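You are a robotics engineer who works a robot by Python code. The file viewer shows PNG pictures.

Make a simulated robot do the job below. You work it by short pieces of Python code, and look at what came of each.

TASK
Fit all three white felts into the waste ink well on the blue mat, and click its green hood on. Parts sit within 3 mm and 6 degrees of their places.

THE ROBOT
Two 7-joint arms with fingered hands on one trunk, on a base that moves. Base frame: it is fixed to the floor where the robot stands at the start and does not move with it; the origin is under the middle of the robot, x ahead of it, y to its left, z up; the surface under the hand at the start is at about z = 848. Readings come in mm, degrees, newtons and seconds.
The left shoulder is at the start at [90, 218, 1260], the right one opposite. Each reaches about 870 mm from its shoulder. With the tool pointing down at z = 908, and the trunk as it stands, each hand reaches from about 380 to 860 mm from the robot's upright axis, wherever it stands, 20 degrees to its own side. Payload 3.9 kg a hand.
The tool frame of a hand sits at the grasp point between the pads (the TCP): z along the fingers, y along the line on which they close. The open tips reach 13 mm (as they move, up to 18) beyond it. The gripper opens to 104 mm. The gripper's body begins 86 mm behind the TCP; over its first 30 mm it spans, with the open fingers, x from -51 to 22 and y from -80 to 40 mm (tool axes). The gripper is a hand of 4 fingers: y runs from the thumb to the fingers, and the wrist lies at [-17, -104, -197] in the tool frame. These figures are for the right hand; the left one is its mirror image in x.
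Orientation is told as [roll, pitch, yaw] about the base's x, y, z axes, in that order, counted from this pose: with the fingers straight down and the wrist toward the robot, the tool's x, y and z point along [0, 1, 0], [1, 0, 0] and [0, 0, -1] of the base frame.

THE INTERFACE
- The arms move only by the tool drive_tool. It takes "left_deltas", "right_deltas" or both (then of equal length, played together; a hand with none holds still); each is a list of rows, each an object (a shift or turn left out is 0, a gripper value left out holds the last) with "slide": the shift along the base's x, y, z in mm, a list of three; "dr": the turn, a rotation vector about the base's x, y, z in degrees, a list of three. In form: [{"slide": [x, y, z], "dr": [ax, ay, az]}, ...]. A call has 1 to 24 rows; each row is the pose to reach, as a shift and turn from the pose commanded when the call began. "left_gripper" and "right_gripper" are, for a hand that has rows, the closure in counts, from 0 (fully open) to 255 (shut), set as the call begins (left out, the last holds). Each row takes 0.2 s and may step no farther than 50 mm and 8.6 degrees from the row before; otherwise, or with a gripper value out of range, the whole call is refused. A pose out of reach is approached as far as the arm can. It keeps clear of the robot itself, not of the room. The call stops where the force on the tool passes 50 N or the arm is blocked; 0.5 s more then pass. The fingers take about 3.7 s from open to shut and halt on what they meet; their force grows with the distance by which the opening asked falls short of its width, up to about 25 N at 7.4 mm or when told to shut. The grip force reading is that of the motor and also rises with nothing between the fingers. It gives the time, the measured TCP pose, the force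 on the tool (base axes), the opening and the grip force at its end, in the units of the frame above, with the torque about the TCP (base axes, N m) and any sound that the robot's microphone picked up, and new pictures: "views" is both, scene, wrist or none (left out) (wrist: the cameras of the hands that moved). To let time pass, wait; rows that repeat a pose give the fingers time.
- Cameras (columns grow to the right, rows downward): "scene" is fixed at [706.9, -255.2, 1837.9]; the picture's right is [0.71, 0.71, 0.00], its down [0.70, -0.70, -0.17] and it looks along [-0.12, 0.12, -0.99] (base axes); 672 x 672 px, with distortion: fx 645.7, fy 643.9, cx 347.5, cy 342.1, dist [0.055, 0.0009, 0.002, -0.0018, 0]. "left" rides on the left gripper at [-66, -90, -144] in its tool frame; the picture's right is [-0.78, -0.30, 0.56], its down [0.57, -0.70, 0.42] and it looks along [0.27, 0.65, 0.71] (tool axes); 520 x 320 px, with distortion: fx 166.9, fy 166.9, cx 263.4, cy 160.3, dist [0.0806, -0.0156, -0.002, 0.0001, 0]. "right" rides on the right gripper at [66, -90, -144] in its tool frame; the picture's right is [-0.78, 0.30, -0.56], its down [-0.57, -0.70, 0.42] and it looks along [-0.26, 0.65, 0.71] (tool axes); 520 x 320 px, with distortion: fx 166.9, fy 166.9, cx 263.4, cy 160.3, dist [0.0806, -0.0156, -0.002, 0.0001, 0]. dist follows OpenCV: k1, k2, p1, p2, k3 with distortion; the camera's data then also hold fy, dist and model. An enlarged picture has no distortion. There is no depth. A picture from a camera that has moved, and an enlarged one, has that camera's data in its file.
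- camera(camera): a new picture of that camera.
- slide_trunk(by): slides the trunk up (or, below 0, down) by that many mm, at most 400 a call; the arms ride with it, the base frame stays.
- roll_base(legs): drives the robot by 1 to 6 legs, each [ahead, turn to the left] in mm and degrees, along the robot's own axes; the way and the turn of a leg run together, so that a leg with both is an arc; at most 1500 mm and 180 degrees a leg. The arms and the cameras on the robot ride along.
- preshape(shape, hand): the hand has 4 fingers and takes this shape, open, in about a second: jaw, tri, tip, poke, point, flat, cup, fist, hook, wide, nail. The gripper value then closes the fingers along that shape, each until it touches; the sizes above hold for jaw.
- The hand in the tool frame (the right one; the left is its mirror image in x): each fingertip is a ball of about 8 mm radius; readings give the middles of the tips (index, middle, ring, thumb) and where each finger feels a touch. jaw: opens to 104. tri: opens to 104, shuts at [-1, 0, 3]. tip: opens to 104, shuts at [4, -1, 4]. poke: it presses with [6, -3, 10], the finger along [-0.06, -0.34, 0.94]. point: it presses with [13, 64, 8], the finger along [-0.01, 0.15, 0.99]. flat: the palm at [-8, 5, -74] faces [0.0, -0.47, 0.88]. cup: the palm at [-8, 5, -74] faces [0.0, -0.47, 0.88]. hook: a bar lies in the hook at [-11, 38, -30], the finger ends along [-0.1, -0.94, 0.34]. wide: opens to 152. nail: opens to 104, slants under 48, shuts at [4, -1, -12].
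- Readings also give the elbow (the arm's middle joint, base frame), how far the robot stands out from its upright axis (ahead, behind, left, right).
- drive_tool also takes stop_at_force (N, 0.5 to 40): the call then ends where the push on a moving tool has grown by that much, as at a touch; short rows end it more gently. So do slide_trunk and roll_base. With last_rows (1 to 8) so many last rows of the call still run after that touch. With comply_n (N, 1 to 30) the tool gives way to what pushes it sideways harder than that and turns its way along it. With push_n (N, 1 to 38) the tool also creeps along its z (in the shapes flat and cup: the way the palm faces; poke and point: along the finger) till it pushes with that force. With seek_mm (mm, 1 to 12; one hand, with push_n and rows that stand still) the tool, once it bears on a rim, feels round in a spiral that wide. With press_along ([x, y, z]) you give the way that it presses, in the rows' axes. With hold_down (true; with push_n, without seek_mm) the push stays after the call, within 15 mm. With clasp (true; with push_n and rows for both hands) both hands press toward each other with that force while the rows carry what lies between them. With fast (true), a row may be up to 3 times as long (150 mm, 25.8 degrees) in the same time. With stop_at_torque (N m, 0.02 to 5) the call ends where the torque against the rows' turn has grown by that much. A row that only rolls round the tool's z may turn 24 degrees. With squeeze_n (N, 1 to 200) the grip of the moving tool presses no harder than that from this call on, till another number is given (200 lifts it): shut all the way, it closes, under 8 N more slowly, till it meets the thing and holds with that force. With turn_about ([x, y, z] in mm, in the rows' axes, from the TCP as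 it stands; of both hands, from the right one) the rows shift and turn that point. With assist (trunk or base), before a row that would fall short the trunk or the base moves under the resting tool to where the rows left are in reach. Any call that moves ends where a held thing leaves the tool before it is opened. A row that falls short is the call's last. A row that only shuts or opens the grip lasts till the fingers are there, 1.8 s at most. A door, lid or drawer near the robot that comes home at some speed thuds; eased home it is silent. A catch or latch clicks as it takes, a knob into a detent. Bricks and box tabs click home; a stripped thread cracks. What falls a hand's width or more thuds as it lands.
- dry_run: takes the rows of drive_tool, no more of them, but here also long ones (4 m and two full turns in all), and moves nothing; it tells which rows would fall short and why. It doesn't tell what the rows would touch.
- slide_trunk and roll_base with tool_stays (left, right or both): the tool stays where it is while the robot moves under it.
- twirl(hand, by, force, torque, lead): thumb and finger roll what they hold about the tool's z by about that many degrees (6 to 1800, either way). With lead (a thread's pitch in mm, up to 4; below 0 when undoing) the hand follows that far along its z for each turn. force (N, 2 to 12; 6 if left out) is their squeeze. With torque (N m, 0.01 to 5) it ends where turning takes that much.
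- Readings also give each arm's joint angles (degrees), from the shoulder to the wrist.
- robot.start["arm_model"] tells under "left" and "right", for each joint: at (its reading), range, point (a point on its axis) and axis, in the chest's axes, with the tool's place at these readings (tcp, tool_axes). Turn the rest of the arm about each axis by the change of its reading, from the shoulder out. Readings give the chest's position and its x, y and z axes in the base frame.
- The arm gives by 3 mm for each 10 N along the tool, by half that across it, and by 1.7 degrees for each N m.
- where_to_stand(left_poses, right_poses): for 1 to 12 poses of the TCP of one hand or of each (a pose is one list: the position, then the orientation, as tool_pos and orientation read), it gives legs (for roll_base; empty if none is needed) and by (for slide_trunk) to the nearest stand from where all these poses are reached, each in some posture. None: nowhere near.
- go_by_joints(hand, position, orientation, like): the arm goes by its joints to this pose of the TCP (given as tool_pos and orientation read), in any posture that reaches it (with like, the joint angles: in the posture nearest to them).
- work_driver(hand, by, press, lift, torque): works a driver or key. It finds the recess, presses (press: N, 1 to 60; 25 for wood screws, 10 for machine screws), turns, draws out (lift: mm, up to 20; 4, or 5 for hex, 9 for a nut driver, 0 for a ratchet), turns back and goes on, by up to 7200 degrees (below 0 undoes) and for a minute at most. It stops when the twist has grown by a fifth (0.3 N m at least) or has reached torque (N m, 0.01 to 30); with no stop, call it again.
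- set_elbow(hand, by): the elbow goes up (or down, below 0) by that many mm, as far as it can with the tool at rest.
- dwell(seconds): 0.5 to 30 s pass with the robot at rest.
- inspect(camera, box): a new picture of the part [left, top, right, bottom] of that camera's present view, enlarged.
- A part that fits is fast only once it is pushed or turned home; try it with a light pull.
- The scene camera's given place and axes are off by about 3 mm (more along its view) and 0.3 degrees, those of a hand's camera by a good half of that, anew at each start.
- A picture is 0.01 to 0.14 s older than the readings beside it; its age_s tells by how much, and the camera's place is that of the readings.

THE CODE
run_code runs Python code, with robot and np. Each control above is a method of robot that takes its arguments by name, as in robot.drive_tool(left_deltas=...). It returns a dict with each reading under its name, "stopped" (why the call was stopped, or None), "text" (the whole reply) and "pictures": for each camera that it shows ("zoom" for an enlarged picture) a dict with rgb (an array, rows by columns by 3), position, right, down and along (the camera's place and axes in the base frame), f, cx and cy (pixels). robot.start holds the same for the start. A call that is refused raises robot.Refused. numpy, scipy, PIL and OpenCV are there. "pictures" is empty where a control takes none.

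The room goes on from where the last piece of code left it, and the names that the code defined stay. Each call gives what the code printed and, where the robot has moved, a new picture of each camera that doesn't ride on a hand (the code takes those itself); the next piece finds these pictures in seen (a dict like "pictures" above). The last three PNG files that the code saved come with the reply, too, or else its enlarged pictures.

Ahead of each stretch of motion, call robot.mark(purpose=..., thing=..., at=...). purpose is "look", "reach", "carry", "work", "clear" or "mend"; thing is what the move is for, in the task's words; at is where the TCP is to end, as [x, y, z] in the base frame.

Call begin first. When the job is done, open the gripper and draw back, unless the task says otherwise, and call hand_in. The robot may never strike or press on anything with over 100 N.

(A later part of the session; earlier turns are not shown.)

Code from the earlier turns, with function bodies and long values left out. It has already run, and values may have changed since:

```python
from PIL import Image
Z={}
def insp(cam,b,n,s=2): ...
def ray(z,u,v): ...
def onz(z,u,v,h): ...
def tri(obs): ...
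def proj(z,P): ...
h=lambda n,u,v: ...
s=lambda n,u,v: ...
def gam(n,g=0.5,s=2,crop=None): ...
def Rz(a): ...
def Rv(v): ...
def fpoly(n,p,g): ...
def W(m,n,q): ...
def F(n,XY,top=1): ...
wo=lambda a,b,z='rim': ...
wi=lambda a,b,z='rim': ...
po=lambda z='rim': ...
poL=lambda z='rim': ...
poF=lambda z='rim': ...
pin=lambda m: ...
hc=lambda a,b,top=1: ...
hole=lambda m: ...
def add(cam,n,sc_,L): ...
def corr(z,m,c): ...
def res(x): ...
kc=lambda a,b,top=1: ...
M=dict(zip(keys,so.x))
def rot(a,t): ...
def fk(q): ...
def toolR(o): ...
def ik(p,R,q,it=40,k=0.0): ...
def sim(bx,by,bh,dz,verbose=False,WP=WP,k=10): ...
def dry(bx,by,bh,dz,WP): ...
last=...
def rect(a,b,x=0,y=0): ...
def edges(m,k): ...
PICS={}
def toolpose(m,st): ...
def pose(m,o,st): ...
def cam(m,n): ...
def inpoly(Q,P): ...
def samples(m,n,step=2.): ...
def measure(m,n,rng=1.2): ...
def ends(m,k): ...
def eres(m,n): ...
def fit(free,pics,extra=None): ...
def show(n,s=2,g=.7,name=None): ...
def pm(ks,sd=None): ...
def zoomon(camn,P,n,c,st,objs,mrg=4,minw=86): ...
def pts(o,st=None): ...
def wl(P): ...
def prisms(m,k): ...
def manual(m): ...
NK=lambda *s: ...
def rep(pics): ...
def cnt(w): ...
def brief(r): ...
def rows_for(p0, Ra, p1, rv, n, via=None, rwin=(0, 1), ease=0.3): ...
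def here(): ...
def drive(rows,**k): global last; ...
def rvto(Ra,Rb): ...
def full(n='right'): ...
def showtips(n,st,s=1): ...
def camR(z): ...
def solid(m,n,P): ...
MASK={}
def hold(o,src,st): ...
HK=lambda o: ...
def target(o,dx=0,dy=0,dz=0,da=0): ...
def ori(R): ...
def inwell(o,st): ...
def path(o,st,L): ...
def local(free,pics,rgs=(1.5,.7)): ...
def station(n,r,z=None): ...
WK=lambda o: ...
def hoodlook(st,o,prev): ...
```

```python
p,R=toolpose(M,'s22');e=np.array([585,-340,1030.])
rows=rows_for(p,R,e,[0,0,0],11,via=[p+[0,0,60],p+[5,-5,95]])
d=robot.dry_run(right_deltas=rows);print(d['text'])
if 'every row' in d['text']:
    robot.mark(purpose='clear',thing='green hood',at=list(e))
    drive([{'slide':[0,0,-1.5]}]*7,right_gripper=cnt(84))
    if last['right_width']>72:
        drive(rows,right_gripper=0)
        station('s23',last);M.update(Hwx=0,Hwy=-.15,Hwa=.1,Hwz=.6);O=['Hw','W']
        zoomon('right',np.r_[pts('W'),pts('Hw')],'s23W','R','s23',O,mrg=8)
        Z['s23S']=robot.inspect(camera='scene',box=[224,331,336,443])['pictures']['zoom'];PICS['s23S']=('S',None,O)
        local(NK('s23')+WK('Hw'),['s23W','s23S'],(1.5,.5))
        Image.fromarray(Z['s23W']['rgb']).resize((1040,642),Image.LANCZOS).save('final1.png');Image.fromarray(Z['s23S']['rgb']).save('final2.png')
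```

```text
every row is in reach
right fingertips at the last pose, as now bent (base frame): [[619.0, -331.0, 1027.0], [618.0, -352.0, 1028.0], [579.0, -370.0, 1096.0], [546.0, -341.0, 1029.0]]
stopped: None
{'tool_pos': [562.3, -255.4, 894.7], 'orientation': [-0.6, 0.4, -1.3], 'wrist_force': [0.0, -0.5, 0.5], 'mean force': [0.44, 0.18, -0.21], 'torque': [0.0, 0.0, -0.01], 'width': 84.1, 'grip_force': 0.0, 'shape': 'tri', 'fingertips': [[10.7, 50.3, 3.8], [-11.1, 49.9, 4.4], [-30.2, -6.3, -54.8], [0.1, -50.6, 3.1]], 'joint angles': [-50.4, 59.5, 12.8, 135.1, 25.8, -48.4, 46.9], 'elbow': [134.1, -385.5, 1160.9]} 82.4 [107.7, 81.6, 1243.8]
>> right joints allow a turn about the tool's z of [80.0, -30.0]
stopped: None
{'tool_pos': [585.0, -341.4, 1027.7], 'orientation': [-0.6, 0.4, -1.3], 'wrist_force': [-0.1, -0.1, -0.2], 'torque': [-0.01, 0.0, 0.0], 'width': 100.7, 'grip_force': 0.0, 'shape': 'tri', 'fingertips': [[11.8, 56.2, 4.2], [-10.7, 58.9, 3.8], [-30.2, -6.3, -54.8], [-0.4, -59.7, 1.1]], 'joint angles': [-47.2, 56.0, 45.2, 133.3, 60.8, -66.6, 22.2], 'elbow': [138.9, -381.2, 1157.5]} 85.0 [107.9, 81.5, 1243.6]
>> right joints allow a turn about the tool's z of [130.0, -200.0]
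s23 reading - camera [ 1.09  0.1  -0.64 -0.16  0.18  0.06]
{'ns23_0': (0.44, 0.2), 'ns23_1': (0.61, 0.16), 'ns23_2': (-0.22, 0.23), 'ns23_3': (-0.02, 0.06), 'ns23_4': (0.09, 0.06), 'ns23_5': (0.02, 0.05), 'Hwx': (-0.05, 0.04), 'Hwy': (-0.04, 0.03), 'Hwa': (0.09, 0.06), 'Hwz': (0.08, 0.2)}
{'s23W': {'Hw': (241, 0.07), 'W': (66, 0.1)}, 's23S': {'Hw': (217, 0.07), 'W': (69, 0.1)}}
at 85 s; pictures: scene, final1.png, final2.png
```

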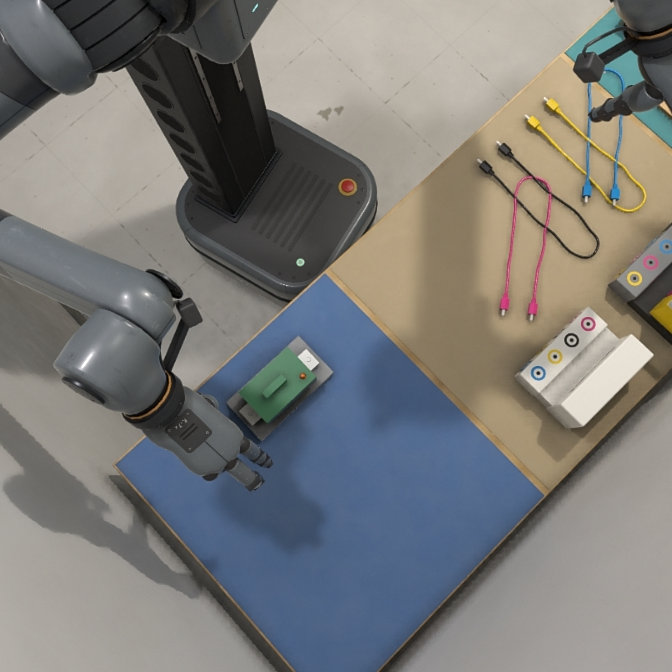

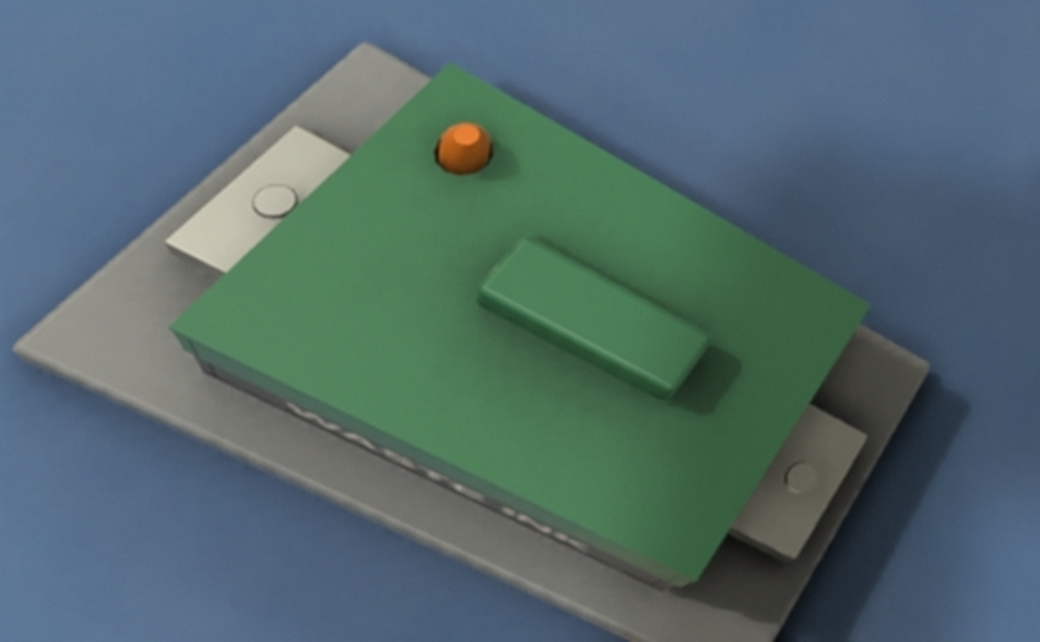

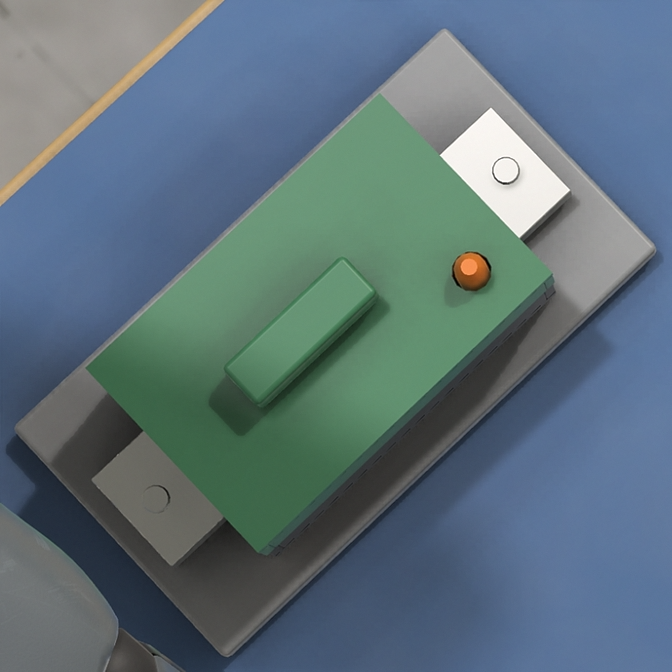

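Request:
hand_in()

```text
Handed in.
```

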